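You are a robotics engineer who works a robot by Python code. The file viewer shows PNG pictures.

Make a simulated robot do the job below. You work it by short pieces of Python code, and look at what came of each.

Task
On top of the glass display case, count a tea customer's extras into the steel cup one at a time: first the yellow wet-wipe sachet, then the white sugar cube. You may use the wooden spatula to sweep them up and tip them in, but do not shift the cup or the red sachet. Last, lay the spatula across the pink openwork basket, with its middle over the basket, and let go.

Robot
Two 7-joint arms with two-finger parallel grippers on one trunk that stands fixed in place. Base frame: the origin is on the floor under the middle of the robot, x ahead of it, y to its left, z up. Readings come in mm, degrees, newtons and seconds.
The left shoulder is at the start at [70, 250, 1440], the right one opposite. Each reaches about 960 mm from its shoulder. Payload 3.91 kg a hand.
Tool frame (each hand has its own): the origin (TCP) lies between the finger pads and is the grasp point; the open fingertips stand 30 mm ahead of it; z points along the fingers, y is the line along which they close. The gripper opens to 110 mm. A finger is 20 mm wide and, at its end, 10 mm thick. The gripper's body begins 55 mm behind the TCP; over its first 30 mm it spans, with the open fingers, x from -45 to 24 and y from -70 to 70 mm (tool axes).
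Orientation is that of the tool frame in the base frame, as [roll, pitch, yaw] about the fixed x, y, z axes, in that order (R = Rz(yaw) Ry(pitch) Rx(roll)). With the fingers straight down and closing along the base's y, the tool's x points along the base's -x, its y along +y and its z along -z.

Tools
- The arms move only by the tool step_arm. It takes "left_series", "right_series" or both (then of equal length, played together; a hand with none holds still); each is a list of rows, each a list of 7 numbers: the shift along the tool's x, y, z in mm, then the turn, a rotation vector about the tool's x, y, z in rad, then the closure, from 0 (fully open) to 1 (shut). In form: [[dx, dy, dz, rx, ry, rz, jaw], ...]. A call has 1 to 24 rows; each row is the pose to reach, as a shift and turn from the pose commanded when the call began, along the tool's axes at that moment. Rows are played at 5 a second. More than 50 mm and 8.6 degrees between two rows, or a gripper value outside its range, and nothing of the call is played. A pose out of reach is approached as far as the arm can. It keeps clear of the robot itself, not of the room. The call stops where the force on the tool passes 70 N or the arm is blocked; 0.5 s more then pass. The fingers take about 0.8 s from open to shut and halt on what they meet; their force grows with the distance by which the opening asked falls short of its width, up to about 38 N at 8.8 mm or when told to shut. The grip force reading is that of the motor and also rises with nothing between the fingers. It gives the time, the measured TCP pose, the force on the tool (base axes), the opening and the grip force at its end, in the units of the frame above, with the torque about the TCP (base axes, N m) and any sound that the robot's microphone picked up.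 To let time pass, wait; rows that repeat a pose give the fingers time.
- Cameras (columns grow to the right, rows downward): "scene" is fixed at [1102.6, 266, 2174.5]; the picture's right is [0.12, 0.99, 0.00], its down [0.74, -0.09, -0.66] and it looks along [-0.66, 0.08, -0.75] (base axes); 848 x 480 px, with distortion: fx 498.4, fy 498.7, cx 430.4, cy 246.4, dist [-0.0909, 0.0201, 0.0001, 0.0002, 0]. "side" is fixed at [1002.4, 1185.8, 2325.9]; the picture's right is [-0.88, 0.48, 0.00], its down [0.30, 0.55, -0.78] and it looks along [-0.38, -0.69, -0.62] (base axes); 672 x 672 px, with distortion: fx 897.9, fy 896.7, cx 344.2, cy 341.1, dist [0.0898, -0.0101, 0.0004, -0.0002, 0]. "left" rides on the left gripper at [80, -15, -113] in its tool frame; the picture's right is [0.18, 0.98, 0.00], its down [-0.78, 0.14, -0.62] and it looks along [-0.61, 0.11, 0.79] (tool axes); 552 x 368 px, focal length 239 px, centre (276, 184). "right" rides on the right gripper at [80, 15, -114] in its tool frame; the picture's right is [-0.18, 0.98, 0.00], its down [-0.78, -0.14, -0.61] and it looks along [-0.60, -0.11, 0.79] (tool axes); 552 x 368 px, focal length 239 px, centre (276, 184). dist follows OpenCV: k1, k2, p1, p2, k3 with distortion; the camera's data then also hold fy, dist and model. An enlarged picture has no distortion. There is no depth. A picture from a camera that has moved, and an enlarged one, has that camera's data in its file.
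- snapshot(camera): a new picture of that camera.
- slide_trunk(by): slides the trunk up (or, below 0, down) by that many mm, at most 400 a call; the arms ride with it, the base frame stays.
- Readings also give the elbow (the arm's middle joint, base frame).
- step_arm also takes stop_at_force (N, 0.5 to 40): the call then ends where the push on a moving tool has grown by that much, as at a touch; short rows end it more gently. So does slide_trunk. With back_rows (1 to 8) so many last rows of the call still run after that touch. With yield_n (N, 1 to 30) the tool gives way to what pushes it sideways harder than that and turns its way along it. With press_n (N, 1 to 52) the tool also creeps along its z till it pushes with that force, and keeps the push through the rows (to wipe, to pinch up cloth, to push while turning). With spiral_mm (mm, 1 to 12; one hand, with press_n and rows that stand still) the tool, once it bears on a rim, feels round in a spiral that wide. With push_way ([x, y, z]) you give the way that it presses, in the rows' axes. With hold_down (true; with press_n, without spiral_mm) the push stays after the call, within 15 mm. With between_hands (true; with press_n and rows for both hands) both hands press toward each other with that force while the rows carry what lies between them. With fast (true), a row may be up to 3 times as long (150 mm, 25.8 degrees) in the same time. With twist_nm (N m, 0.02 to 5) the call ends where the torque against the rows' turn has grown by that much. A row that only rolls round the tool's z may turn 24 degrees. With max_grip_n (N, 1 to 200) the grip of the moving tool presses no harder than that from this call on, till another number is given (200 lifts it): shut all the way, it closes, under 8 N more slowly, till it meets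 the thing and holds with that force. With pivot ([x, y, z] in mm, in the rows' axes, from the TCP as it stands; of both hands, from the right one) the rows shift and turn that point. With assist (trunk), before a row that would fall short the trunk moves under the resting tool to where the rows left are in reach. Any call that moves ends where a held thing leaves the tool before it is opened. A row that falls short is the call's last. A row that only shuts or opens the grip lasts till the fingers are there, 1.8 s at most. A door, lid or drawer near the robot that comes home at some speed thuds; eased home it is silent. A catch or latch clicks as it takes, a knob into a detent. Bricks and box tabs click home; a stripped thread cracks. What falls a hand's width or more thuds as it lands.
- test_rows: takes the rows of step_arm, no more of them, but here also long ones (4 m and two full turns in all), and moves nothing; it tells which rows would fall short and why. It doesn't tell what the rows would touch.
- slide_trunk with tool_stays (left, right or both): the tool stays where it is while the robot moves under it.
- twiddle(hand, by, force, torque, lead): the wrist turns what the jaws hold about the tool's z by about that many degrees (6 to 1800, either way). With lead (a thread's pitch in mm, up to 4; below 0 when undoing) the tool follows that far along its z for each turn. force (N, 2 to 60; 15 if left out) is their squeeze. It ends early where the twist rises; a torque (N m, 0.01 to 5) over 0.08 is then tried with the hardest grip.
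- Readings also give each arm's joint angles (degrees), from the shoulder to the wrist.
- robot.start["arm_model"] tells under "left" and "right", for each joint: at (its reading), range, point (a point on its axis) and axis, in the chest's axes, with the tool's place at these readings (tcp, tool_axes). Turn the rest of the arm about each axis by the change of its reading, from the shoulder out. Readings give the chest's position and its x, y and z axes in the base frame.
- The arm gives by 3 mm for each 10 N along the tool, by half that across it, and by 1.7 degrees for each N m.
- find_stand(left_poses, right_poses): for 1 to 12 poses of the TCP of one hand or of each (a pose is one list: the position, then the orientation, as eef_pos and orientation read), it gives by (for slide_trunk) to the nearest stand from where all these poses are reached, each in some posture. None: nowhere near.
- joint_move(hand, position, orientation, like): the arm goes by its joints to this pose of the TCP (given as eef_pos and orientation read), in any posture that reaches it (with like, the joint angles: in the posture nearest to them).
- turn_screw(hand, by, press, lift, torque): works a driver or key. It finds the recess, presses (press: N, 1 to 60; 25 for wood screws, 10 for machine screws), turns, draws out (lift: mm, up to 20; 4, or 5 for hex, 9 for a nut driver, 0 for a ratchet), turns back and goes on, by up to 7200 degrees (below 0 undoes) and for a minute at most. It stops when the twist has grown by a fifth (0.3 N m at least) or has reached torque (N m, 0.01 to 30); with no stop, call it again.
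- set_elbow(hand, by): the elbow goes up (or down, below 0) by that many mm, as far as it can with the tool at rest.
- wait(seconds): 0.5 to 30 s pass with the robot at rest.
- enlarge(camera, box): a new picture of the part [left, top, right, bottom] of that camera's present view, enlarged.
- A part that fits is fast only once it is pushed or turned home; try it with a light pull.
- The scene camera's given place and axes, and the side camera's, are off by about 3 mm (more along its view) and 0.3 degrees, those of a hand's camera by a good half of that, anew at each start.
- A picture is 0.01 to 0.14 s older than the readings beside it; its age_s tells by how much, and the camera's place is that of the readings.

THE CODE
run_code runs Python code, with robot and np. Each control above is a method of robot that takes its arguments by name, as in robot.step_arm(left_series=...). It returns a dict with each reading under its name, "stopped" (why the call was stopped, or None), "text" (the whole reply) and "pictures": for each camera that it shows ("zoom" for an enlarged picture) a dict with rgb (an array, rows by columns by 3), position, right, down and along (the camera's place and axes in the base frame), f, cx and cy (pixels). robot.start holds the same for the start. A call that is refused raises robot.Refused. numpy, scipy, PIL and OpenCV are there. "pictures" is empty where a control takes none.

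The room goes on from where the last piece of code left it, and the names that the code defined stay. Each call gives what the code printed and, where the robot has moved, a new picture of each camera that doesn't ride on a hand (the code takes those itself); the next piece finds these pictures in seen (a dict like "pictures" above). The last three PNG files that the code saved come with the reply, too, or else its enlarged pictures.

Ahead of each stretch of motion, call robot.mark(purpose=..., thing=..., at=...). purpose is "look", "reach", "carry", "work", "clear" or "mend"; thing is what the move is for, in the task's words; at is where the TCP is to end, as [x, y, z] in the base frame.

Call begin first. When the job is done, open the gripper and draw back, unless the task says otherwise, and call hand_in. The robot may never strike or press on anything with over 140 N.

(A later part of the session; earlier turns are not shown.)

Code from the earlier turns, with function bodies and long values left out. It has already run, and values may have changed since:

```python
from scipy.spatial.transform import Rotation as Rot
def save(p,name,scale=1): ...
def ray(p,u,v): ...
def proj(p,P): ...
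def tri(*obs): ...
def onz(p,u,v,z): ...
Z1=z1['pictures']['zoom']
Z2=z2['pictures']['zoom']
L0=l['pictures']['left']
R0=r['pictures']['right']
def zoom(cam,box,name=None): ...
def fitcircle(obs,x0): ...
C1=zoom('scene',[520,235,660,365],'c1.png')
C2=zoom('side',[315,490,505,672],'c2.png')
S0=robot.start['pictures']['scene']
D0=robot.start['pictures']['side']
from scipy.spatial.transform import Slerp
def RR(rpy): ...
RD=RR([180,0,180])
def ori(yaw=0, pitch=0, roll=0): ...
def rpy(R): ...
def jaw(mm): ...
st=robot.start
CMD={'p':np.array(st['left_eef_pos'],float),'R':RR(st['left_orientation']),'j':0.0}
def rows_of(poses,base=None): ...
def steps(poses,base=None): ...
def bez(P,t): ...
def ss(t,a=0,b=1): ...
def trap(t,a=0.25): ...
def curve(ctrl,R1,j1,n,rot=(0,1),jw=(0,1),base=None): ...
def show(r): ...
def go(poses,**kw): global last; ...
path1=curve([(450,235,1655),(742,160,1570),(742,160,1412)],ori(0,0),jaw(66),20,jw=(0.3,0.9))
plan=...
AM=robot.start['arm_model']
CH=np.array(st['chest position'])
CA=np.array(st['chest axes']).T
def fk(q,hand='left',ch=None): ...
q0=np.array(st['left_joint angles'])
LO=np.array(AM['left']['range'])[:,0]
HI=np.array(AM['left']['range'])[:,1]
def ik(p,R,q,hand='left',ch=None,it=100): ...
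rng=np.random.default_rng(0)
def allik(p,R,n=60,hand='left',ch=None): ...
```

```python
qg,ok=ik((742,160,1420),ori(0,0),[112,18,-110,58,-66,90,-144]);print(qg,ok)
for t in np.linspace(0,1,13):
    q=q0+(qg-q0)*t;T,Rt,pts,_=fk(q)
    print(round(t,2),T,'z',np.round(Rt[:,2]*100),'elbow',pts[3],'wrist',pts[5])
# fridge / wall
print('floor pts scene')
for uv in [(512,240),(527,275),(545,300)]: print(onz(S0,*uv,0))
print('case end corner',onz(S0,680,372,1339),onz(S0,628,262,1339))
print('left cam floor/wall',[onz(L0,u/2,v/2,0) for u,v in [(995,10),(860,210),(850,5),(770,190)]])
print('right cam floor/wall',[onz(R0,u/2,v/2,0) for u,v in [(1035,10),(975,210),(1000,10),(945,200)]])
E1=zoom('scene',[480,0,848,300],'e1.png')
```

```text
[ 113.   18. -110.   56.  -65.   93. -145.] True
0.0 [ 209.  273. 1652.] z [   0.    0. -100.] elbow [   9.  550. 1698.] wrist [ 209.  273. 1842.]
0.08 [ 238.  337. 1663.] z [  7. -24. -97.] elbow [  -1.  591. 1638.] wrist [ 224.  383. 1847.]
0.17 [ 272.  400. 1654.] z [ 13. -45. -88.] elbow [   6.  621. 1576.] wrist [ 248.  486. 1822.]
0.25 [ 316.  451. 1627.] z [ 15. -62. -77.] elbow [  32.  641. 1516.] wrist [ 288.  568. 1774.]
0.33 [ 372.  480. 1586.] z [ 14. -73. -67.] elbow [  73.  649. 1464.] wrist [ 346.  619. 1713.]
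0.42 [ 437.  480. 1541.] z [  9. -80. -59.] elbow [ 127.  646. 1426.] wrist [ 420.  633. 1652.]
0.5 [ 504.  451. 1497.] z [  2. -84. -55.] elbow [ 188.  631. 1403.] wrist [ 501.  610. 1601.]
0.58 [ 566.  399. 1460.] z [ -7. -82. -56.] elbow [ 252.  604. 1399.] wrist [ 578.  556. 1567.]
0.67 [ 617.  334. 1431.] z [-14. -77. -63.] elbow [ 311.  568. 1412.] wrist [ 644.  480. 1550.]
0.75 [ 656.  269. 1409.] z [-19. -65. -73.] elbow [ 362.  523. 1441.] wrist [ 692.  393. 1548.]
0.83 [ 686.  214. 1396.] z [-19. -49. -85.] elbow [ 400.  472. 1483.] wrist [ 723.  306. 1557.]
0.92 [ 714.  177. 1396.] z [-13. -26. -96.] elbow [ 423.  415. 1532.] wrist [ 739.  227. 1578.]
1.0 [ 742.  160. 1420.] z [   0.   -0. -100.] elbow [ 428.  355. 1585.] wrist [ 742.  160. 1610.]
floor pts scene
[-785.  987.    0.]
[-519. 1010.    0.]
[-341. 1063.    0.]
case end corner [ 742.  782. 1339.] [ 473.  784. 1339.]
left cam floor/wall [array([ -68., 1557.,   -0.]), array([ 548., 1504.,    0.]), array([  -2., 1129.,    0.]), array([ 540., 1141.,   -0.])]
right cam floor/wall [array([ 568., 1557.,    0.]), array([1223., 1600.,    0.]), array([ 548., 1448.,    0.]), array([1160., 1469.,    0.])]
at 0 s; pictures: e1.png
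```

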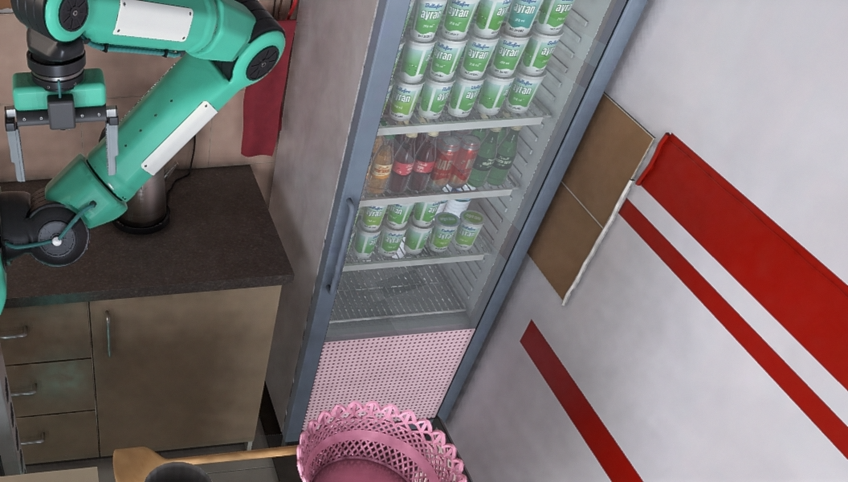

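```python
def evalj(qa,qb,n=25):
    Ts=[];Rs=[];Es=[];Ws=[]
    for t in np.linspace(0,1,n):
        T,Rt,pts,_=fk(qa+(qb-qa)*t);Ts.append(T);Rs.append(Rot.from_matrix(Rt));Es.append(pts[3]);Ws.append(pts[5])
    Ts=np.array(Ts);a,b=Ts[0],Ts[-1];d=(b-a)/np.linalg.norm(b-a)
    s=np.clip((Ts-a)@d,0,np.linalg.norm(b-a));dev=np.linalg.norm(Ts-a-np.outer(s,d),axis=1).max()
    L=np.linalg.norm(np.diff(Ts,axis=0),axis=1).sum();A=sum(np.degrees((x.inv()*y).magnitude()) for x,y in zip(Rs[:-1],Rs[1:]))
    return dev,L,A,Ts[:,2].min(),np.array(Es)[:,2].min()
for P in [(500,330,1560),(560,300,1560),(620,260,1560),(680,220,1560),(720,180,1560),(620,260,1600),(700,200,1520)]:
    for seed in ([90,30,-60,80,-100,110,-140],[100,35,-80,80,-90,105,-140],[120,30,-100,80,-70,100,-140],[140,20,-120,80,-50,100,-150]):
        q,ok=ik(P,ori(0,0),seed)
        if ok:
            e=evalj(q0,q);print(P,q,'elb',fk(q)[2][3],np.array(e),'tot',round(e[1]+np.linalg.norm(np.array(P)-[742,160,1412])))
```

```text
(500, 330, 1560) [ 126.   55.  -91.   98.  -64.  115. -131.] elb [ 267.  567. 1586.] [ 166.  496.   75. 1539. 1451.] tot 827
(500, 330, 1560) [ 126.   55.  -91.   98.  -64.  115. -131.] elb [ 267.  567. 1586.] [ 166.  496.   75. 1539. 1451.] tot 827
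(500, 330, 1560) [ 132.   55.  -98.   98.  -62.  112. -133.] elb [ 256.  566. 1602.] [ 163.  491.   79. 1539. 1452.] tot 822
(500, 330, 1560) [ 152.   50. -127.   98.  -52.  100. -141.] elb [ 208.  544. 1674.] [ 147.  491.   96. 1536. 1454.] tot 822
(560, 300, 1560) [ 120.   47.  -87.   88.  -69.  115. -134.] elb [ 318.  528. 1587.] [ 191.  578.   82. 1534. 1441.] tot 852
(560, 300, 1560) [ 120.   47.  -87.   88.  -69.  115. -134.] elb [ 318.  528. 1587.] [ 191.  578.   82. 1534. 1441.] tot 852
(560, 300, 1560) [ 128.   47.  -99.   88.  -64.  110. -136.] elb [ 299.  527. 1617.] [ 184.  567.   88. 1534. 1445.] tot 840
(560, 300, 1560) [ 145.   41. -126.   88.  -52.   97. -144.] elb [ 256.  502. 1690.] [ 164.  564.  105. 1530. 1449.] tot 837
(620, 260, 1560) [ 116.   37.  -85.   76.  -73.  115. -136.] elb [ 366.  476. 1588.] [ 223.  677.   92. 1527. 1428.] tot 894
(620, 260, 1560) [ 116.   37.  -85.   76.  -73.  115. -136.] elb [ 366.  476. 1588.] [ 223.  677.   92. 1527. 1428.] tot 894
(620, 260, 1560) [ 125.   37.  -99.   76.  -66.  108. -139.] elb [ 344.  474. 1628.] [ 210.  659.  100. 1526. 1435.] tot 875
(620, 260, 1560) [ 139.   32. -125.   76.  -51.   97. -147.] elb [ 306.  449. 1695.] [ 188.  651.  117. 1519. 1439.] tot 867
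(680, 220, 1560) [ 114.   26.  -83.   61.  -79.  115. -142.] elb [ 405.  410. 1590.] [ 260.  795.  105. 1513. 1414.] tot 967
(680, 220, 1560) [ 114.   26.  -83.   61.  -79.  115. -142.] elb [ 405.  410. 1590.] [ 260.  795.  105. 1513. 1414.] tot 967
(680, 220, 1560) [ 122.   26. -100.   61.  -67.  108. -144.] elb [ 384.  409. 1631.] [ 243.  770.  113. 1510. 1421.] tot 942
(680, 220, 1560) [ 132.   22. -123.   61.  -50.   98. -151.] elb [ 355.  386. 1687.] [ 219.  759.  129. 1500. 1426.] tot 931
(720, 180, 1560) [ 112.   17.  -82.   47.  -83.  115. -147.] elb [ 428.  345. 1592.] [ 296.  903.  117. 1497. 1400.] tot 1054
(720, 180, 1560) [ 112.   17.  -82.   47.  -83.  115. -147.] elb [ 428.  345. 1592.] [ 296.  903.  117. 1497. 1400.] tot 1054
(720, 180, 1560) [ 119.   16. -100.   47.  -68.  108. -149.] elb [ 411.  344. 1628.] [ 276.  874.  126. 1491. 1408.] tot 1025
(720, 180, 1560) [ 127.   13. -123.   47.  -49.  100. -154.] elb [ 389.  326. 1670.] [ 253.  862.  141. 1476. 1412.] tot 1013
(620, 260, 1600) [ 123.   35.  -92.   71.  -69.  115. -140.] elb [ 355.  461. 1627.] [ 227.  688.   99. 1546. 1433.] tot 933
(620, 260, 1600) [ 123.   35.  -92.   71.  -69.  115. -140.] elb [ 355.  461. 1627.] [ 227.  688.   99. 1546. 1433.] tot 933
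(620, 260, 1600) [ 127.   34.  -99.   71.  -65.  112. -141.] elb [ 343.  459. 1645.] [ 221.  679.  103. 1546. 1435.] tot 925
(620, 260, 1600) [ 140.   30. -124.   71.  -49.  101. -148.] elb [ 305.  436. 1707.] [ 198.  670.  119. 1540. 1439.] tot 916
(700, 200, 1520) [ 107.   24.  -77.   60.  -86.  115. -141.] elb [ 426.  394. 1552.] [ 273.  837.  104. 1485. 1401.] tot 960
(700, 200, 1520) [ 108.   24.  -78.   60.  -85.  114. -141.] elb [ 425.  395. 1557.] [ 271.  834.  104. 1485. 1402.] tot 956
(700, 200, 1520) [ 118.   24. -101.   60.  -68.  104. -144.] elb [ 400.  395. 1614.] [ 247.  797.  116. 1482. 1415.] tot 919
(700, 200, 1520) [ 129.   20. -124.   60.  -50.   94. -150.] elb [ 374.  372. 1670.] [ 222.  785.  132. 1470. 1420.] tot 907
at 0 s; pictures: none, as the robot has not moved
```

```python
for via in [(300,420,1560),(340,460,1520),(320,520,1560),(380,480,1480),(280,400,1480)]:
    for pit in (0,30):
        pl=[(via,ori(0,pit),0.2),((520,340,1560),ori(0,pit),0.3),((700,190,1500),ori(0,0),0.4),((742,160,1412),ori(0,0),0.4)]
        print(via,pit,robot.test_rows(left_series=rows_of(pl))['text'][:170])
```

```text
(300, 420, 1560) 0 left hand would fall short: row 3, 4 (row 3: joint 1, 2 at its end (1 is at the shoulder); short by 64.0 mm and 0.0 degrees; another posture of the arm reaches the last p
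(300, 420, 1560) 30 left hand would fall short: row 3, 4 (row 3: joint 1, 2 at its end (1 is at the shoulder); short by 50.0 mm and 6.0 degrees; another posture of the arm reaches the last p
(340, 460, 1520) 0 left hand would fall short: row 3, 4 (row 3: joint 1, 2 at its end (1 is at the shoulder); short by 64.0 mm and 0.0 degrees; another posture of the arm reaches the last p
(340, 460, 1520) 30 left hand would fall short: row 3, 4 (row 3: joint 1, 2 at its end (1 is at the shoulder); short by 50.0 mm and 6.0 degrees; another posture of the arm reaches the last p
(320, 520, 1560) 0 left hand would fall short: row 3, 4 (row 3: joint 1, 2 at its end (1 is at the shoulder); short by 64.0 mm and 0.0 degrees; another posture of the arm reaches the last p
(320, 520, 1560) 30 every row is in reach
(380, 480, 1480) 0 left hand would fall short: row 3, 4 (row 3: joint 1, 2 at its end (1 is at the shoulder); short by 64.0 mm and 0.0 degrees; another posture of the arm reaches the last p
(380, 480, 1480) 30 left hand would fall short: row 3, 4 (row 3: joint 2 at its end (1 is at the shoulder); short by 51.0 mm and 6.0 degrees; another posture of the arm reaches the last pose
(280, 400, 1480) 0 left hand would fall short: row 3, 4 (row 3: joint 1, 2 at its end (1 is at the shoulder); short by 64.0 mm and 0.0 degrees; another posture of the arm reaches the last p
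(280, 400, 1480) 30 left hand would fall short: row 1, 3, 4 (row 1: joint 4, 6 at its end (1 is at the shoulder); short by 4.0 mm and 1.0 degrees; another posture of the arm reaches the last
at 0 s; pictures: scene, side
```

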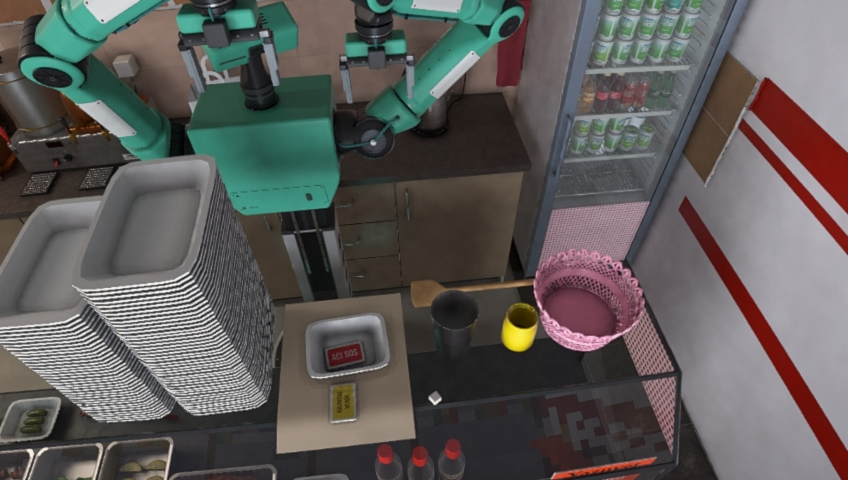

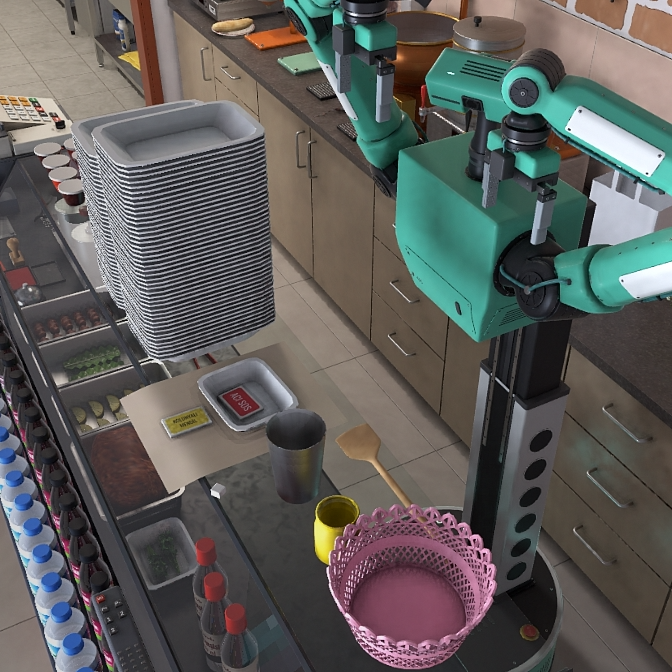

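```python
np.set_printoptions(precision=1,suppress=True,linewidth=150)
Pm=(520,320,1560)
qm,ok=ik(Pm,ori(0,0),[136,48,-108,95,-60,107,-136]);print(qm,ok,evalj(q0,qm))
robot.mark(purpose='reach',thing='yellow wet-wipe sachet',at=[742,160,1370])
r=robot.joint_move(hand='left',position=list(map(float,Pm)),orientation=[180.,0.,180.],like=[float(x) for x in qm])
print(r['text'])
CMD.update(p=np.array(Pm,float),R=ori(0,0),j=0.0)
if r['stopped'] is None and np.linalg.norm(np.array(r['left_eef_pos'])-Pm)<5:
    path=curve([(640,235,1560),(742,160,1520),(742,160,1405)],ori(0,0),jaw(66),12,jw=(0.0,0.8))
    t=robot.test_rows(left_series=rows_of(path))['text'];print(t,steps(path).max(0))
    if t.startswith('every'):
        go(path)
        H1=robot.snapshot(camera='left')['pictures']['left'];save(H1,'h1.png',2)
        F1=zoom('scene',[280,350,420,440],'f1.png');F2=zoom('side',[125,345,237,457],'f2.png')
```

```text
[ 137.    51.3 -107.7   94.9  -59.5  107.3 -136.2] True (np.float64(164.81847105669476), np.float64(509.9148996017413), np.float64(86.7573492161992), np.float64(1536.899829531038), np.float64(1451.675279894265))
Traceback (most recent call last):
  File "code12", line 6, in <module>
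    r=robot.joint_move(hand='left',position=list(map(float,Pm)),orientation=[180.,0.,180.],like=[float(x) for x in qm])
Refused: it found no way there; nothing moved
at 0 s; pictures: scene, side
```

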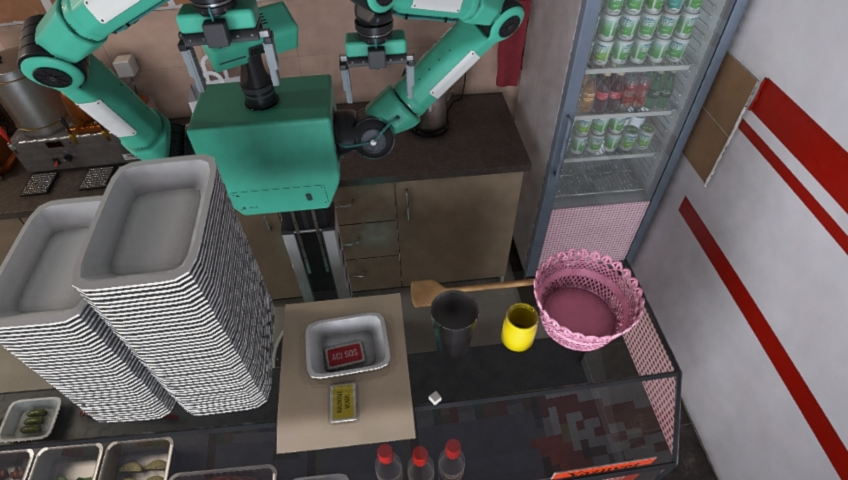

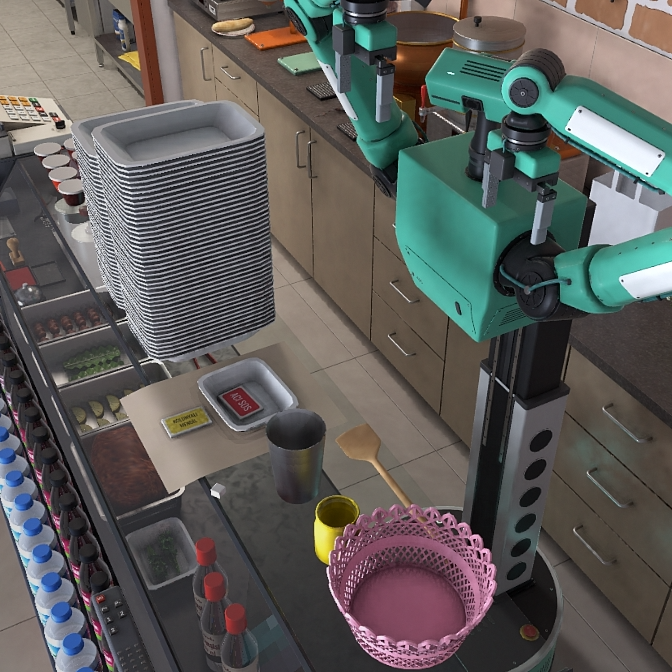

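```python
def evalw(qa,qb,n=25):
    Ws=np.array([fk(qa+(qb-qa)*t)[2][5] for t in np.linspace(0,1,n)])
    a,b=Ws[0],Ws[-1];d=(b-a)/np.linalg.norm(b-a);s=np.clip((Ws-a)@d,0,np.linalg.norm(b-a))
    return np.linalg.norm(Ws-a-np.outer(s,d),axis=1).max()
np.set_printoptions(precision=0,suppress=True,linewidth=170)
for P in [(400,400,1540),(440,380,1540),(450,340,1560),(480,360,1540),(420,300,1580)]:
  for pit in (0,20,40):
    for seed in ([70,70,-30,100,-80,100,-130],[100,65,-65,100,-70,105,-130],[135,60,-100,100,-60,105,-135]):
        q,ok=ik(P,ori(0,pit),seed)
        if ok:
            e=evalj(q0,q);print(P,pit,q,'elb',fk(q)[2][3],np.array(e),round(evalw(q0,q)),'tot',round(e[1]+np.linalg.norm(np.array(P)-[742,160,1412])))
```

```text
(400, 400, 1540) 0 [ 149.   71. -111.  112.  -58.  115. -135.] elb [ 153.  621. 1564.] [ 123.  389.   68. 1526. 1452.] 203 tot 826
(400, 400, 1540) 0 [ 149.   71. -111.  112.  -58.  115. -135.] elb [ 154.  621. 1564.] [ 123.  389.   68. 1526. 1452.] 203 tot 826
(400, 400, 1540) 0 [ 149.   71. -111.  112.  -58.  115. -135.] elb [ 154.  621. 1564.] [ 123.  389.   68. 1526. 1452.] 203 tot 826
(400, 400, 1540) 20 [ 109.   77.  -60.  121.  -74.  115. -132.] elb [ 168.  635. 1486.] [ 111.  365.   45. 1534. 1456.] 144 tot 802
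(400, 400, 1540) 20 [ 109.   77.  -60.  121.  -74.  115. -132.] elb [ 168.  635. 1486.] [ 111.  365.   45. 1534. 1456.] 144 tot 802
(400, 400, 1540) 20 [ 143.   78.  -98.  121.  -71.  108. -134.] elb [ 132.  637. 1519.] [ 119.  378.   59. 1529. 1449.] 165 tot 815
(400, 400, 1540) 40 [  77.   81.  -23.  131.  -86.  105. -134.] elb [ 140.  644. 1443.] [  80.  319.   46. 1539. 1443.] 85 tot 755
(400, 400, 1540) 40 [ 108.   86.  -57.  131.  -84.   99. -134.] elb [ 111.  647. 1465.] [  96.  341.   53. 1536. 1456.] 107 tot 778
(400, 400, 1540) 40 [ 145.   86.  -95.  131.  -83.   96. -135.] elb [  98.  648. 1477.] [ 115.  372.   63. 1528. 1438.] 134 tot 809
(440, 380, 1540) 0 [ 135.   66.  -99.  108.  -61.  115. -134.] elb [ 199.  608. 1565.] [ 137.  423.   67. 1527. 1455.] 222 tot 818
(440, 380, 1540) 0 [ 135.   66.  -99.  108.  -61.  115. -134.] elb [ 199.  608. 1565.] [ 137.  423.   67. 1527. 1455.] 222 tot 818
(440, 380, 1540) 0 [ 138.   66. -102.  108.  -61.  114. -134.] elb [ 194.  607. 1571.] [ 136.  422.   69. 1526. 1455.] 223 tot 817
(440, 380, 1540) 20 [ 105.   70.  -57.  118.  -78.  115. -130.] elb [ 212.  621. 1489.] [ 127.  406.   47. 1532. 1452.] 169 tot 801
(440, 380, 1540) 20 [ 109.   71.  -62.  118.  -77.  113. -131.] elb [ 205.  623. 1496.] [ 127.  406.   49. 1532. 1454.] 172 tot 801
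(440, 380, 1540) 20 [ 140.   73.  -99.  118.  -73.  103. -134.] elb [ 160.  626. 1544.] [ 129.  408.   63. 1528. 1454.] 191 tot 803
(440, 380, 1540) 40 [  81.   72.  -29.  128.  -93.  108. -132.] elb [ 201.  628. 1437.] [ 107.  374.   49. 1535. 1434.] 117 tot 769
(440, 380, 1540) 40 [ 107.   79.  -59.  128.  -89.   99. -132.] elb [ 155.  639. 1477.] [ 113.  383.   56. 1533. 1456.] 134 tot 778
(440, 380, 1540) 40 [ 142.   80.  -97.  128.  -86.   92. -132.] elb [ 125.  641. 1506.] [ 125.  401.   67. 1527. 1447.] 158 tot 796
(450, 340, 1560) 0 [ 133.   60.  -95.  106.  -59.  115. -129.] elb [ 229.  588. 1586.] [ 150.  438.   72. 1542. 1455.] 245 tot 812
(450, 340, 1560) 0 [ 133.   60.  -94.  106.  -59.  115. -129.] elb [ 229.  588. 1585.] [ 150.  438.   72. 1542. 1455.] 245 tot 812
(450, 340, 1560) 0 [ 138.   60. -101.  106.  -58.  113. -130.] elb [ 218.  586. 1599.] [ 149.  436.   75. 1541. 1455.] 247 tot 809
(450, 340, 1560) 20 [ 111.   64.  -62.  116.  -76.  115. -125.] elb [ 245.  602. 1517.] [ 145.  428.   54. 1544. 1451.] 201 tot 802
(450, 340, 1560) 20 [ 111.   64.  -63.  116.  -76.  115. -125.] elb [ 245.  602. 1517.] [ 145.  428.   54. 1544. 1451.] 201 tot 801
(450, 340, 1560) 20 [ 141.   66.  -99.  116.  -70.  102. -129.] elb [ 186.  608. 1578.] [ 141.  419.   68. 1542. 1456.] 217 tot 793
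(450, 340, 1560) 40 [  88.   63.  -33.  127.  -94.  115. -126.] elb [ 263.  600. 1450.] [ 136.  413.   52. 1542. 1430.] 152 tot 786
(450, 340, 1560) 40 [ 110.   71.  -60.  127.  -89.  102. -126.] elb [ 205.  622. 1499.] [ 134.  407.   59. 1543. 1455.] 163 tot 781
(450, 340, 1560) 40 [ 142.   73.  -97.  127.  -85.   91. -126.] elb [ 155.  626. 1546.] [ 136.  411.   70. 1539. 1454.] 183 tot 784
(480, 360, 1540) 0 [ 127.   61.  -92.  102.  -65.  115. -133.] elb [ 240.  590. 1566.] [ 151.  466.   70. 1526. 1453.] 243 tot 820
(480, 360, 1540) 0 [ 127.   61.  -92.  102.  -65.  115. -133.] elb [ 240.  590. 1566.] [ 151.  466.   70. 1526. 1453.] 243 tot 820
(480, 360, 1540) 0 [ 135.   60. -103.  102.  -62.  111. -135.] elb [ 225.  588. 1589.] [ 148.  461.   75. 1525. 1454.] 246 tot 815
(480, 360, 1540) 20 [ 102.   64.  -57.  113.  -83.  115. -130.] elb [ 252.  603. 1491.] [ 145.  454.   51. 1530. 1445.] 197 tot 807
(480, 360, 1540) 20 [ 108.   66.  -64.  113.  -81.  112. -131.] elb [ 240.  607. 1504.] [ 144.  452.   53. 1530. 1450.] 199 tot 805
(480, 360, 1540) 20 [ 138.   67. -101.  113.  -74.   99. -133.] elb [ 189.  611. 1566.] [ 139.  444.   68. 1527. 1455.] 215 tot 797
(480, 360, 1540) 40 [  83.   65.  -34.  125.  -99.  109. -131.] elb [ 247.  609. 1435.] [ 130.  430.   51. 1530. 1426.] 149 tot 784
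(480, 360, 1540) 40 [ 106.   73.  -62.  125.  -93.   98. -130.] elb [ 196.  627. 1486.] [ 131.  429.   59. 1530. 1453.] 161 tot 783
(480, 360, 1540) 40 [ 139.   75.  -99.  125.  -89.   88. -130.] elb [ 155.  630. 1533.] [ 135.  435.   71. 1526. 1453.] 182 tot 789
(420, 300, 1580) 0 [ 135.   57.  -92.  108.  -53.  115. -121.] elb [ 236.  575. 1604.] [ 154.  421.   74. 1558. 1455.] 254 tot 810
(420, 300, 1580) 0 [ 135.   57.  -92.  108.  -53.  115. -121.] elb [ 236.  575. 1604.] [ 154.  420.   74. 1558. 1455.] 254 tot 810
(420, 300, 1580) 0 [ 140.   57.  -99.  108.  -52.  112. -123.] elb [ 222.  574. 1619.] [ 152.  417.   78. 1558. 1456.] 256 tot 806
(420, 300, 1580) 20 [ 118.   60.  -66.  118.  -70.  115. -117.] elb [ 254.  588. 1549.] [ 151.  413.   58. 1556. 1453.] 216 tot 803
(420, 300, 1580) 20 [ 118.   60.  -66.  118.  -70.  115. -117.] elb [ 254.  588. 1549.] [ 151.  413.   58. 1556. 1453.] 216 tot 803
(420, 300, 1580) 20 [ 144.   62.  -97.  118.  -65.  103. -122.] elb [ 193.  595. 1603.] [ 145.  401.   71. 1558. 1457.] 229 tot 790
(420, 300, 1580) 40 [ 102.   61.  -44.  129.  -87.  115. -116.] elb [ 271.  591. 1498.] [ 148.  406.   56. 1551. 1443.] 173 tot 795
(420, 300, 1580) 40 [ 114.   65.  -59.  129.  -84.  107. -117.] elb [ 233.  605. 1526.] [ 144.  399.   61. 1552. 1454.] 179 tot 788
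(420, 300, 1580) 40 [ 146.   68.  -95.  129.  -79.   94. -119.] elb [ 166.  613. 1578.] [ 141.  393.   72. 1553. 1456.] 196 tot 782
at 0 s; pictures: none, as the robot has not moved
```

```python
from scipy.interpolate import CubicSpline
CMD.update(p=np.array(st['left_eef_pos'],float),R=RR(st['left_orientation']),j=0.0)
def bump_path(c1,c2,c3,end,pk,tp,n=24,j1=jaw(66)):
    base=curve([c1,c2,c3,end],ori(0,0),j1,n,jw=(0.4,0.95));out=[]
    for i,(p,R,j) in enumerate(base):
        u=(i+1)/n
        a=pk*(trap(u/tp) if u<tp else 1-trap((u-tp)/(0.95-tp)))
        out.append((p,ori(0,a),j))
    return out
res={}
for c1,c2 in [((330,450,1560),(520,470,1540)),((330,500,1560),(500,520,1540)),((320,420,1540),(480,420,1520)),((300,540,1560),(500,560,1540))]:
    for pk in (30,40,50):
        for tp in (0.38,):
            pa=bump_path(c1,c2,(742,160,1600),(742,160,1405),pk,tp)
            t=robot.test_rows(left_series=rows_of(pa))['text']
            print(c1,c2,pk,tp,steps(pa).max(0),'ymax',round(max(p[0][1] for p in pa)),t[:110])
```

```text
(330, 450, 1560) (520, 470, 1540) 30 0.38 [41.  4.] ymax 389 left hand would fall short: row 18, 19, 20, 21, 22, 23, 24 (row 18: joint 1, 2 at its end (1 is at the shoulde
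(330, 450, 1560) (520, 470, 1540) 40 0.38 [41.  6.] ymax 389 left hand would fall short: row 18, 19, 20, 21, 22, 23, 24 (row 18: joint 2 at its end (1 is at the shoulder);
(330, 450, 1560) (520, 470, 1540) 50 0.38 [41.  7.] ymax 389 left hand would fall short: row 18, 19, 20, 21, 22, 23, 24 (row 18: joint 1, 2 at its end (1 is at the shoulde
(330, 500, 1560) (500, 520, 1540) 30 0.38 [43.  4.] ymax 424 left hand would fall short: row 18, 19, 20, 21, 22, 23, 24 (row 18: joint 2 at its end (1 is at the shoulder);
(330, 500, 1560) (500, 520, 1540) 40 0.38 [43.  6.] ymax 424 left hand would fall short: row 18, 19, 20, 21, 22, 23, 24 (row 18: joint 1, 2 at its end (1 is at the shoulde
(330, 500, 1560) (500, 520, 1540) 50 0.38 [43.  7.] ymax 424 left hand would fall short: row 19, 20, 21, 22, 23, 24 (row 19: joint 1, 2 at its end (1 is at the shoulder); 
(320, 420, 1540) (480, 420, 1520) 30 0.38 [39.  4.] ymax 363 left hand would fall short: row 18, 19, 20, 21, 22, 23, 24 (row 18: joint 1, 2 at its end (1 is at the shoulde
(320, 420, 1540) (480, 420, 1520) 40 0.38 [39.  6.] ymax 363 left hand would fall short: row 18, 19, 20, 21, 22, 23, 24 (row 18: joint 1, 2 at its end (1 is at the shoulde
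(320, 420, 1540) (480, 420, 1520) 50 0.38 [39.  7.] ymax 363 left hand would fall short: row 18, 19, 20, 21, 22, 23, 24 (row 18: joint 1, 2 at its end (1 is at the shoulde
(300, 540, 1560) (500, 560, 1540) 30 0.38 [45.  4.] ymax 451 left hand would fall short: row 18, 19, 20, 21, 22, 23, 24 (row 18: joint 1, 2 at its end (1 is at the shoulde
(300, 540, 1560) (500, 560, 1540) 40 0.38 [45.  6.] ymax 451 left hand would fall short: row 19, 20, 21, 22, 23, 24 (row 19: joint 1, 2 at its end (1 is at the shoulder); 
(300, 540, 1560) (500, 560, 1540) 50 0.38 [45.  7.] ymax 451 left hand would fall short: row 19, 20, 21, 22, 23, 24 (row 19: joint 1, 2 at its end (1 is at the shoulder);
at 0 s; pictures: scene, side
```

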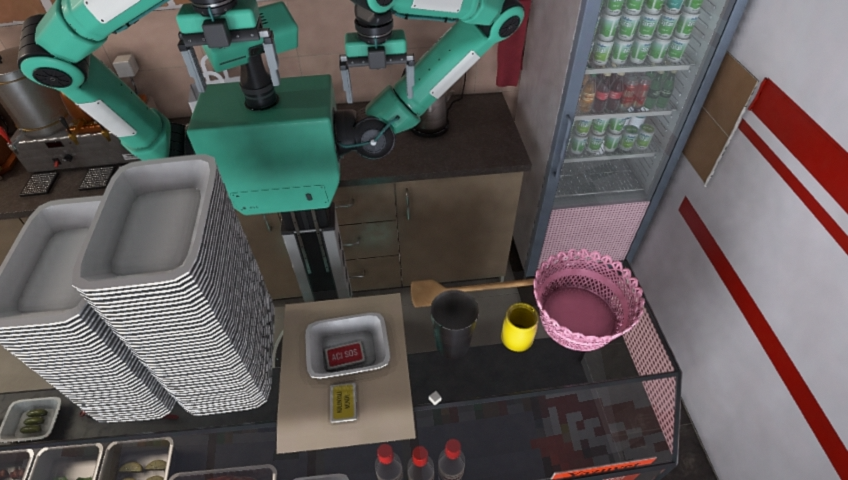

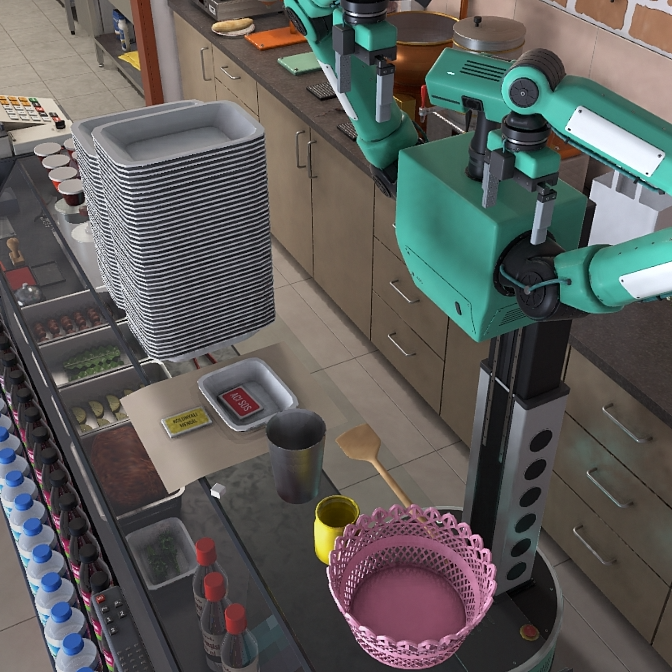

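```python
np.set_printoptions(precision=1,suppress=True,linewidth=150)
robot.mark(purpose='reach',thing='yellow wet-wipe sachet',at=[742,160,1370])
done=False
for Pm,pit,seed in [((460,360,1550),30,[118,70,-75,120,-83,102,-131]),((440,380,1545),40,[107,79,-59,128,-89,99,-132]),((410,395,1540),40,[90,81,-38,130,-87,102,-134])]:
    qm,ok=ik(Pm,ori(0,pit),seed);print(Pm,pit,qm,ok,np.array(evalj(q0,qm)))
    try:
        r=robot.joint_move(hand='left',position=list(map(float,Pm)),orientation=rpy(ori(0,pit)),like=[float(x) for x in qm])
        print(r['text']);done=True
        CMD.update(p=np.array(Pm,float),R=ori(0,pit),j=0.0);break
    except robot.Refused as e: print('refused',e)
if done:
    path=curve([(620,245,1560),(742,160,1530),(742,160,1405)],ori(0,0),jaw(66),14,jw=(0.0,0.8),rot=(0,0.85))
    print(robot.test_rows(left_series=rows_of(path))['text'],steps(path).max(0))
```

```text
(460, 360, 1550) 30 [ 119.2   71.4  -74.2  120.5  -82.4  103.1 -130. ] True [ 134.4  420.4   58.2 1536.5 1455.8]
refused it found no way there; nothing moved
(440, 380, 1545) 40 [ 107.    78.6  -59.1  127.9  -88.4   99.2 -131.9] True [ 114.4  383.5   56.3 1536.6 1456. ]
time_s: 2.6
left_eef_pos: [439.6, 380.3, 1545.8]
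left_orientation: [-179.8, 39.9, -180.0]
left_force: [-0.3, -0.2, -0.5]
left_moment: [0.01, -0.04, 0.04]
left_opening: 110.0
left_gripper_force: 0.0
left_joint angles: [21.0, 122.6, 9.9, 128.0, -71.0, 62.6, -138.3]
left_elbow: [12.9, 585.0, 1650.7]
right_eef_pos: [344.6, 48.1, 1777.9]
right_orientation: [-179.9, -0.1, -180.0]
right_force: [-0.4, -0.2, 1.0]
right_moment: [0.03, 0.03, -0.01]
right_opening: 110.2
right_gripper_force: 0.1
right_joint angles: [152.7, 5.9, -89.7, 67.5, -30.4, 115.1, -103.7]
right_elbow: [251.6, -272.8, 1795.5]
trunk travel left (down, up): [-875.0, 65.0]
chest position: [2.9, 1.9, 1440.4]
chest axes: [[1.0, 0.0, -0.0019], [0.0, 1.0, -0.0015], [0.0019, 0.0015, 1.0]]
left hand would fall short: row 9, 10, 11, 12, 13, 14 (row 9: joint 2 at its end (1 is at the shoulder); short by 25.0 mm and 3.0 degrees; another posture of the arm reaches the last pose; with assist the robot looks for a place from which the rows are in reach) [42.5  4.5]
at 3 s; pictures: scene, side
```

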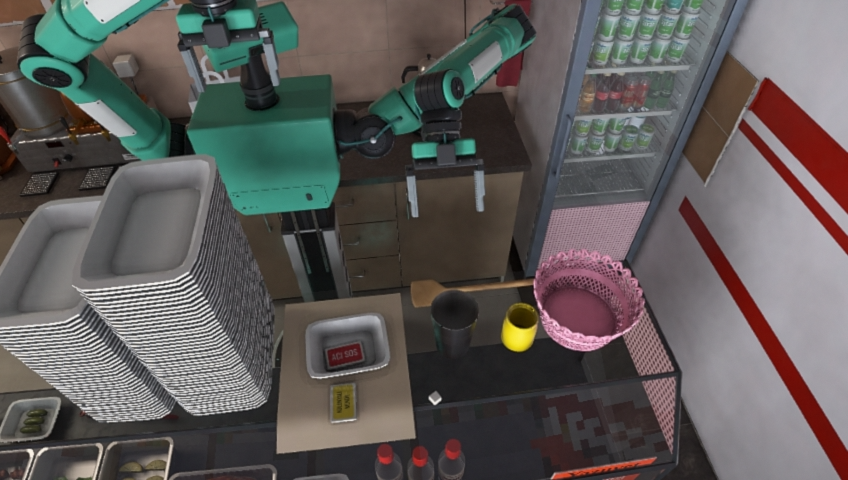

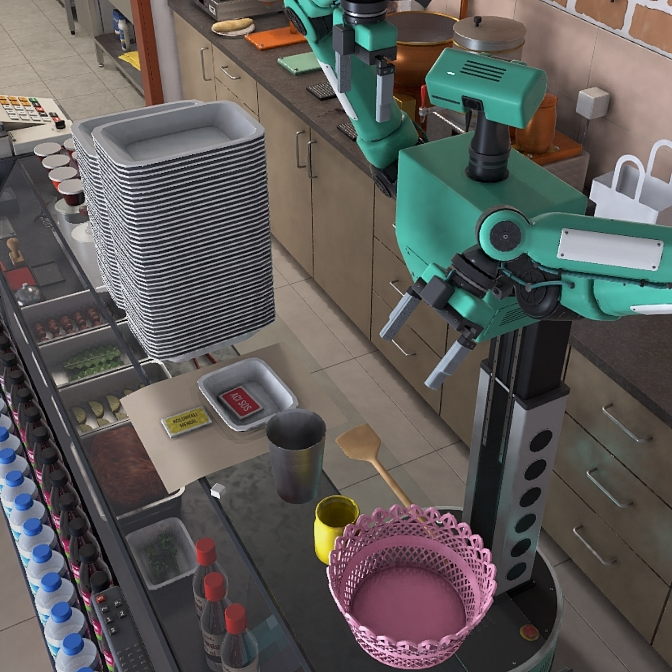

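```python
qc=np.array(r['left_joint angles']);print(fk(qc)[0],fk(qc)[2][3])
def gpts(op=110):
    P=[]
    for s in (-1,1):
        for x in (-10,10):
            for z in (30,10,-20,-55):
                P.append((x,s*op/2,z));P.append((x,s*(op/2+(10 if z>5 else 15)),z))
    for x in (-45,-10,24):
        for y in (-70,-35,0,35,70):
            for z in (-55,-85,-120): P.append((x,y,z))
    for a in (-25,25):
        for b in (-25,25):
            for c in (-20,20): P.append((80+a,-15+b,-113+c))
    return np.array(P,float)
def dcyl(P,c,rad,top):
    dr=np.hypot(P[:,0]-c[0],P[:,1]-c[1])-rad;dz=P[:,2]-top
    return np.where((dr>0)&(dz>0),np.hypot(dr,dz),np.maximum(dr,dz))
def dbox(P,lo,hi):
    d=np.maximum(np.array(lo)-P,P-np.array(hi));return np.where(d.max(1)>0,np.linalg.norm(np.maximum(d,0),axis=1),d.max(1))
def clear(P,rad=0):
    return np.array([dcyl(P,(628,368),42,1460).min(),dcyl(P,(601,626),102,1434).min(),dcyl(P,(630,493),34,1418).min(),dbox(P,(485,-400,1339),(715,35,1730)).min(),dbox(P,(558,100,1339),(674,248,1370)).min(),dbox(P,(468,-900,900),(752,785,1339)).min()])-rad
def clearq(q,op=110):
    T,Rt,pts,_=fk(q);g=clear(gpts(op)@Rt.T+T)
    a=np.vstack([np.linspace(pts[1],pts[3],12),np.linspace(pts[3],pts[5],12),pts[6:7]])
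    return np.minimum(g,clear(a,60))
np.set_printoptions(precision=0,suppress=True,linewidth=190)
for P,pit in [((620,260,1560),20),((680,210,1560),20),((700,190,1540),30),((680,210,1560),0),((720,170,1520),20)]:
    for seed in ([70,30,-20,80,-120,110,-140],[100,35,-80,80,-90,105,-140],[130,25,-115,80,-60,100,-145]):
        q,ok=ik(P,ori(0,pit),seed)
        if ok:
            print(P,pit,q,'elb',fk(q)[2][3],np.array(evalj(qc,q)),np.min([clearq(qc+(q-qc)*t) for t in np.linspace(0,1,25)],0))
```

```text
[ 436.9  377.8 1547.9] [  10.   584.7 1651.6]
(620, 260, 1560) 20 [ 101.   40.  -59.   91.  -97.  115. -133.] elb [ 380.  494. 1511.] [ 136.  446.   62. 1486. 1411.] [  6.  23.  31. 155. 129.  93.]
(620, 260, 1560) 20 [ 110.   43.  -74.   91.  -89.  107. -132.] elb [ 354.  509. 1552.] [ 131.  439.   68. 1482. 1424.] [ -1.  29.  31. 155. 126.  87.]
(620, 260, 1560) 20 [ 138.   42. -115.   91.  -69.   85. -136.] elb [ 284.  502. 1667.] [ 117.  438.   88. 1468. 1440.] [-22.  54.  53. 155. 105.  65.]
(680, 210, 1560) 20 [  99.   29.  -57.   78. -106.  115. -137.] elb [ 423.  427. 1508.] [ 173.  564.   68. 1476. 1393.] [ -6.  -1.   3. 105. 118.  79.]
(680, 210, 1560) 20 [ 110.   33.  -76.   78.  -93.  104. -135.] elb [ 394.  450. 1563.] [ 161.  547.   77. 1471. 1412.] [-18.   4.   1. 105. 113.  72.]
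(680, 210, 1560) 20 [ 133.   31. -114.   78.  -69.   83. -138.] elb [ 333.  442. 1673.] [ 141.  533.   98. 1453. 1429.] [-34.  34.  28. 105.  71.  49.]
(700, 190, 1540) 30 [  88.   23.  -43.   84. -126.  115. -140.] elb [ 442.  397. 1443.] [ 183.  591.   54. 1470. 1364.] [ -1.  -7.   2.  85. 104.  29.]
(700, 190, 1540) 30 [ 108.   33.  -77.   84. -101.   95. -131.] elb [ 396.  454. 1550.] [ 161.  557.   71. 1464. 1409.] [-16.   5.  -3.  85.  99.  67.]
(700, 190, 1540) 30 [ 132.   31. -115.   84.  -77.   73. -132.] elb [ 336.  442. 1670.] [ 137.  538.   94. 1451. 1428.] [-34.  37.  26.  85.  53.  47.]
(680, 210, 1560) 0 [ 113.   25.  -83.   61.  -79.  115. -141.] elb [ 408.  404. 1590.] [ 186.  603.   97. 1445. 1407.] [-20.  -6. -12. 105.  94.  44.]
(680, 210, 1560) 0 [ 113.   25.  -83.   61.  -79.  115. -141.] elb [ 408.  404. 1590.] [ 186.  603.   97. 1445. 1407.] [-20.  -6. -12. 105.  94.  44.]
(680, 210, 1560) 0 [ 128.   24. -114.   61.  -57.  102. -147.] elb [ 369.  393. 1665.] [ 173.  599.  112. 1420. 1418.] [-38.  -2.   2. 105.  61.  16.]
(720, 170, 1520) 20 [  92.   20.  -50.   73. -118.  115. -140.] elb [ 449.  375. 1468.] [ 202.  649.   69. 1450. 1368.] [-10. -19. -22.  65.  88.  35.]
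(720, 170, 1520) 20 [ 107.   27.  -78.   73.  -96.  100. -135.] elb [ 419.  413. 1550.] [ 181.  615.   82. 1443. 1400.] [-14.  -8. -22.  65.  78.  44.]
(720, 170, 1520) 20 [ 127.   25. -114.   73.  -70.   80. -138.] elb [ 369.  402. 1659.] [ 156.  592.  103. 1425. 1418.] [-40.  11.  13.  65.  25.  20.]
at 3 s; pictures: none, as the robot has not moved
```

```python
for P,pit in [((660,180,1620),30),((640,170,1640),40),((700,170,1620),45),((620,190,1620),20),((680,160,1600),55)]:
    old=ik(P,ori(0,pit),[-30,140,60,80,-50,70,-140])
    print(P,pit,'old',old)
    for seed in ([70,30,-20,80,-120,110,-140],[100,35,-80,80,-90,105,-140],[130,25,-115,80,-60,100,-145]):
        q,ok=ik(P,ori(0,pit),seed)
        if ok:
            print('   ',q,'elb',fk(q)[2][3],np.array(evalj(qc,q)),np.min([clearq(qc+(q-qc)*t) for t in np.linspace(0,1,25)],0))
import time
t0=time.time();good=[]
for via in [(440,380,1545),(420,420,1520),(400,450,1540),(440,480,1520),(400,400,1480),(380,480,1560),(450,520,1560)]:
    for pit,rol in ((40,0),(60,0),(75,0),(40,-30),(60,-30)):
        pl=[(via,ori(0,pit,rol),0.2),((600,260,1560),ori(0,25),0.3),((700,190,1500),ori(0,5),0.4),((742,160,1412),ori(0,0),0.4)]
        t=robot.test_rows(left_series=rows_of(pl))['text']
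        if t.startswith('every'): good.append((via,pit,rol))
print(good,time.time()-t0)
print(ori(0,40,-30).as_matrix()[:,2]*100)
```

```text
(660, 180, 1620) 30 old (array([ -55.,  147.,   90.,   83.,  -86.,   93., -130.]), np.False_)
    [ 103.   26.  -53.   82. -111.  115. -134.] elb [ 425.  412. 1532.] [ 162.  572.   64. 1507. 1395.] [ 17.  21.  35.  75. 158.  84.]
    [ 115.   31.  -74.   82.  -96.  102. -131.] elb [ 387.  442. 1593.] [ 149.  552.   74. 1502. 1417.] [  1.  25.  31.  75. 153. 103.]
    [ 139.   30. -112.   82.  -72.   80. -133.] elb [ 310.  436. 1702.] [ 129.  535.   96. 1487. 1433.] [-25.  45.  35.  75. 102.  83.]
(640, 170, 1640) 40 old (array([ -39.,  147.,   70.,   90.,  -80.,   76., -125.]), True)
    [ 100.   26.  -49.   90. -119.  115. -132.] elb [ 427.  412. 1520.] [ 149.  552.   54. 1518. 1393.] [ 33.  37.  52.  65. 171.  78.]
    [ 116.   34.  -73.   90. -102.   99. -126.] elb [ 376.  456. 1597.] [ 134.  530.   68. 1514. 1421.] [ 16.  42.  51.  65. 168. 117.]
    [ 143.   33. -112.   90.  -79.   75. -126.] elb [ 286.  449. 1713.] [ 113.  513.   92. 1504. 1437.] [ -9.  58.  53.  65. 119. 100.]
(700, 170, 1620) 45 old (array([ -54.,  147.,   85.,   86.,  -97.,   79., -126.]), True)
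    [  91.   20.  -39.   86. -137.  112. -142.] elb [ 450.  372. 1466.] [ 185.  617.   47. 1513. 1366.] [ 43.  32.  47.  65. 129.  33.]
    [ 113.   32.  -76.   86. -108.   90. -129.] elb [ 389.  446. 1582.] [ 159.  580.   67. 1501. 1415.] [  9.  21.  26.  65. 152. 105.]
    [ 138.   30. -114.   86.  -85.   68. -126.] elb [ 313.  435. 1699.] [ 135.  563.   93. 1487. 1432.] [-32.  38.  24.  65.  99.  84.]
(620, 190, 1620) 20 old (array([ -46.,  147.,   78.,   82.,  -70.,   94., -132.]), True)
    [ 111.   31.  -66.   82.  -92.  115. -129.] elb [ 396.  440. 1576.] [ 138.  522.   76. 1504. 1413.] [  9.  31.  40.  85. 156. 105.]
    [ 115.   32.  -73.   82.  -88.  111. -129.] elb [ 382.  447. 1596.] [ 135.  517.   79. 1502. 1419.] [  6.  33.  40.  85. 154. 103.]
    [ 140.   32. -111.   82.  -65.   89. -134.] elb [ 302.  443. 1704.] [ 120.  505.   99. 1488. 1435.] [-19.  54.  52.  85. 107.  83.]
(680, 160, 1600) 55 old (array([ -40.,  147.,   63.,   98.,  -99.,   61., -112.]), True)
    [  86.   22.  -39.   98. -143.  107. -138.] elb [ 445.  389. 1429.] [ 166.  573.   38. 1500. 1356.] [ 24.  26.  39.  55. 118.  18.]
    [ 111.   36.  -77.   98. -118.   86. -120.] elb [ 381.  469. 1564.] [ 144.  545.   61. 1495. 1417.] [ -3.  30.  27.  55. 140. 102.]
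    [ 140.   33. -118.   98.  -99.   61. -112.] elb [ 297.  452. 1701.] [ 121.  530.   89. 1487. 1435.] [-28.  50.  39.  55.  91.  85.]
[((440, 380, 1545), 60, -30), ((420, 420, 1520), 40, -30), ((420, 420, 1520), 60, -30), ((400, 450, 1540), 40, -30), ((400, 450, 1540), 60, -30), ((440, 480, 1520), 75, 0), ((440, 480, 1520), 40, -30), ((440, 480, 1520), 60, -30), ((400, 400, 1480), 40, -30), ((400, 400, 1480), 60, -30), ((380, 480, 1560), 40, -30), ((380, 480, 1560), 60, -30), ((450, 520, 1560), 60, -30)] 5.686717987060547
[ 56. -50. -66.]
at 3 s; pictures: scene, side
```

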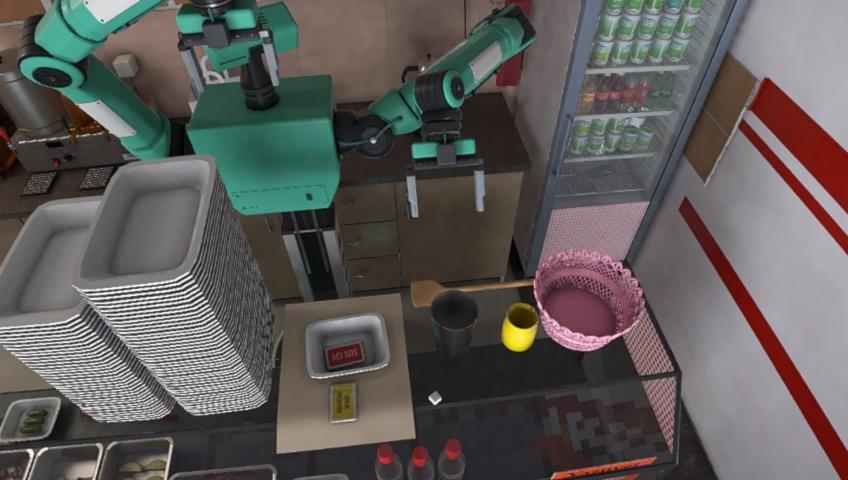

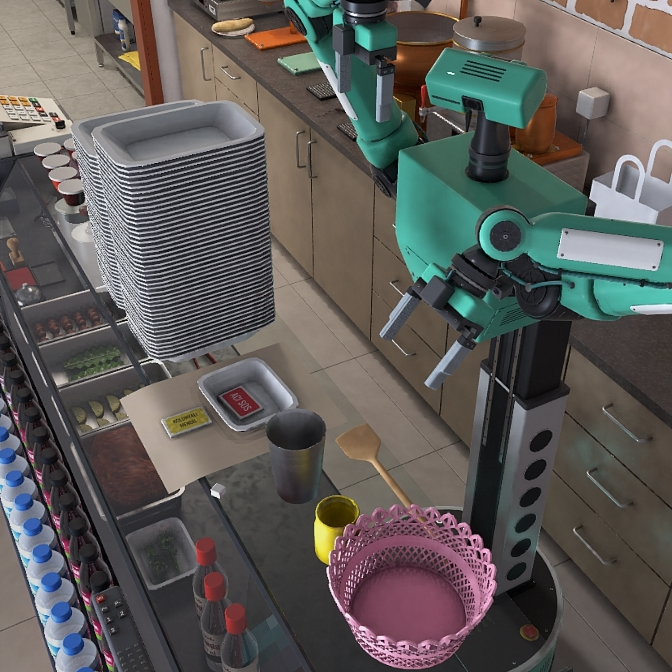

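```python
def lean_path(pit,rol,n1,n2,via,end=(640,235,1545),endp=20):
    n=n1+n2;out=[]
    p0=CMD['p'];via=np.array(via,float);end=np.array(end,float)
    cs=CubicSpline([0,n1,n],[p0,via,end],bc_type=((1,np.zeros(3)),(1,np.array([14.,-10,-4]))))
    for i in range(1,n+1):
        if i<=n1:
            s=trap(i/n1,0.3);a=40+(pit-40)*s;b=rol*s
        else:
            s=trap((i-n1)/n2,0.25);a=pit+(endp-pit)*s;b=rol*(1-s)
        out.append((cs(i),ori(0,a,b),jaw(66)*float(ss(i/n,0.2,1))))
    return out
tail=[((700,190,1500),ori(0,5),0.4),((742,160,1405),ori(0,0),0.4)]
for via in [(440,385,1530),(450,400,1515)]:
  for pit,rol in ((45,-30),(50,-30),(55,-30),(60,-30),(45,-40),(50,-40),(55,-40),(60,-40),(40,-48)):
    pa=lean_path(pit,rol,8,12,via)
    t=robot.test_rows(left_series=rows_of(pa+tail))['text']
    cl=np.min([clear(R.apply(gpts())+p) for p,R,j in pa],0)
    print(via,pit,rol,steps(pa).max(0),cl,t[:60])
```

```text
(440, 385, 1530) 45 -30 [25.  5.] [ 50. 141. 134. 130. 143. 143.] every row is in reach
(440, 385, 1530) 50 -30 [25.  6.] [ 50. 142. 135. 130. 143. 146.] every row is in reach
(440, 385, 1530) 55 -30 [25.  6.] [ 50. 141. 135. 130. 143. 149.] every row is in reach
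(440, 385, 1530) 60 -30 [25.  6.] [ 50. 141. 134. 130. 143. 153.] every row is in reach
(440, 385, 1530) 45 -40 [25.  7.] [ 47. 143. 133. 130. 143. 138.] every row is in reach
(440, 385, 1530) 50 -40 [25.  7.] [ 47. 143. 134. 130. 143. 142.] every row is in reach
(440, 385, 1530) 55 -40 [25.  8.] [ 46. 142. 134. 130. 143. 146.] every row is in reach
(440, 385, 1530) 60 -40 [25.  8.] [ 46. 142. 133. 130. 143. 150.] every row is in reach
(440, 385, 1530) 40 -48 [25.  9.] [ 45. 139. 134. 130. 143. 132.] every row is in reach
(450, 400, 1515) 45 -30 [26.  5.] [ 42. 119. 114. 130. 143. 128.] every row is in reach
(450, 400, 1515) 50 -30 [26.  6.] [ 42. 119. 114. 130. 143. 131.] every row is in reach
(450, 400, 1515) 55 -30 [26.  6.] [ 42. 119. 115. 130. 143. 134.] every row is in reach
(450, 400, 1515) 60 -30 [26.  6.] [ 42. 119. 114. 130. 143. 138.] every row is in reach
(450, 400, 1515) 45 -40 [26.  7.] [ 38. 120. 113. 130. 143. 123.] every row is in reach
(450, 400, 1515) 50 -40 [26.  7.] [ 38. 119. 113. 130. 143. 127.] every row is in reach
(450, 400, 1515) 55 -40 [26.  8.] [ 38. 119. 114. 130. 143. 130.] every row is in reach
(450, 400, 1515) 60 -40 [26.  8.] [ 38. 118. 113. 130. 143. 134.] every row is in reach
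(450, 400, 1515) 40 -48 [26.  9.] [ 36. 116. 114. 130. 143. 117.] every row is in reach
at 3 s; pictures: scene, side
```

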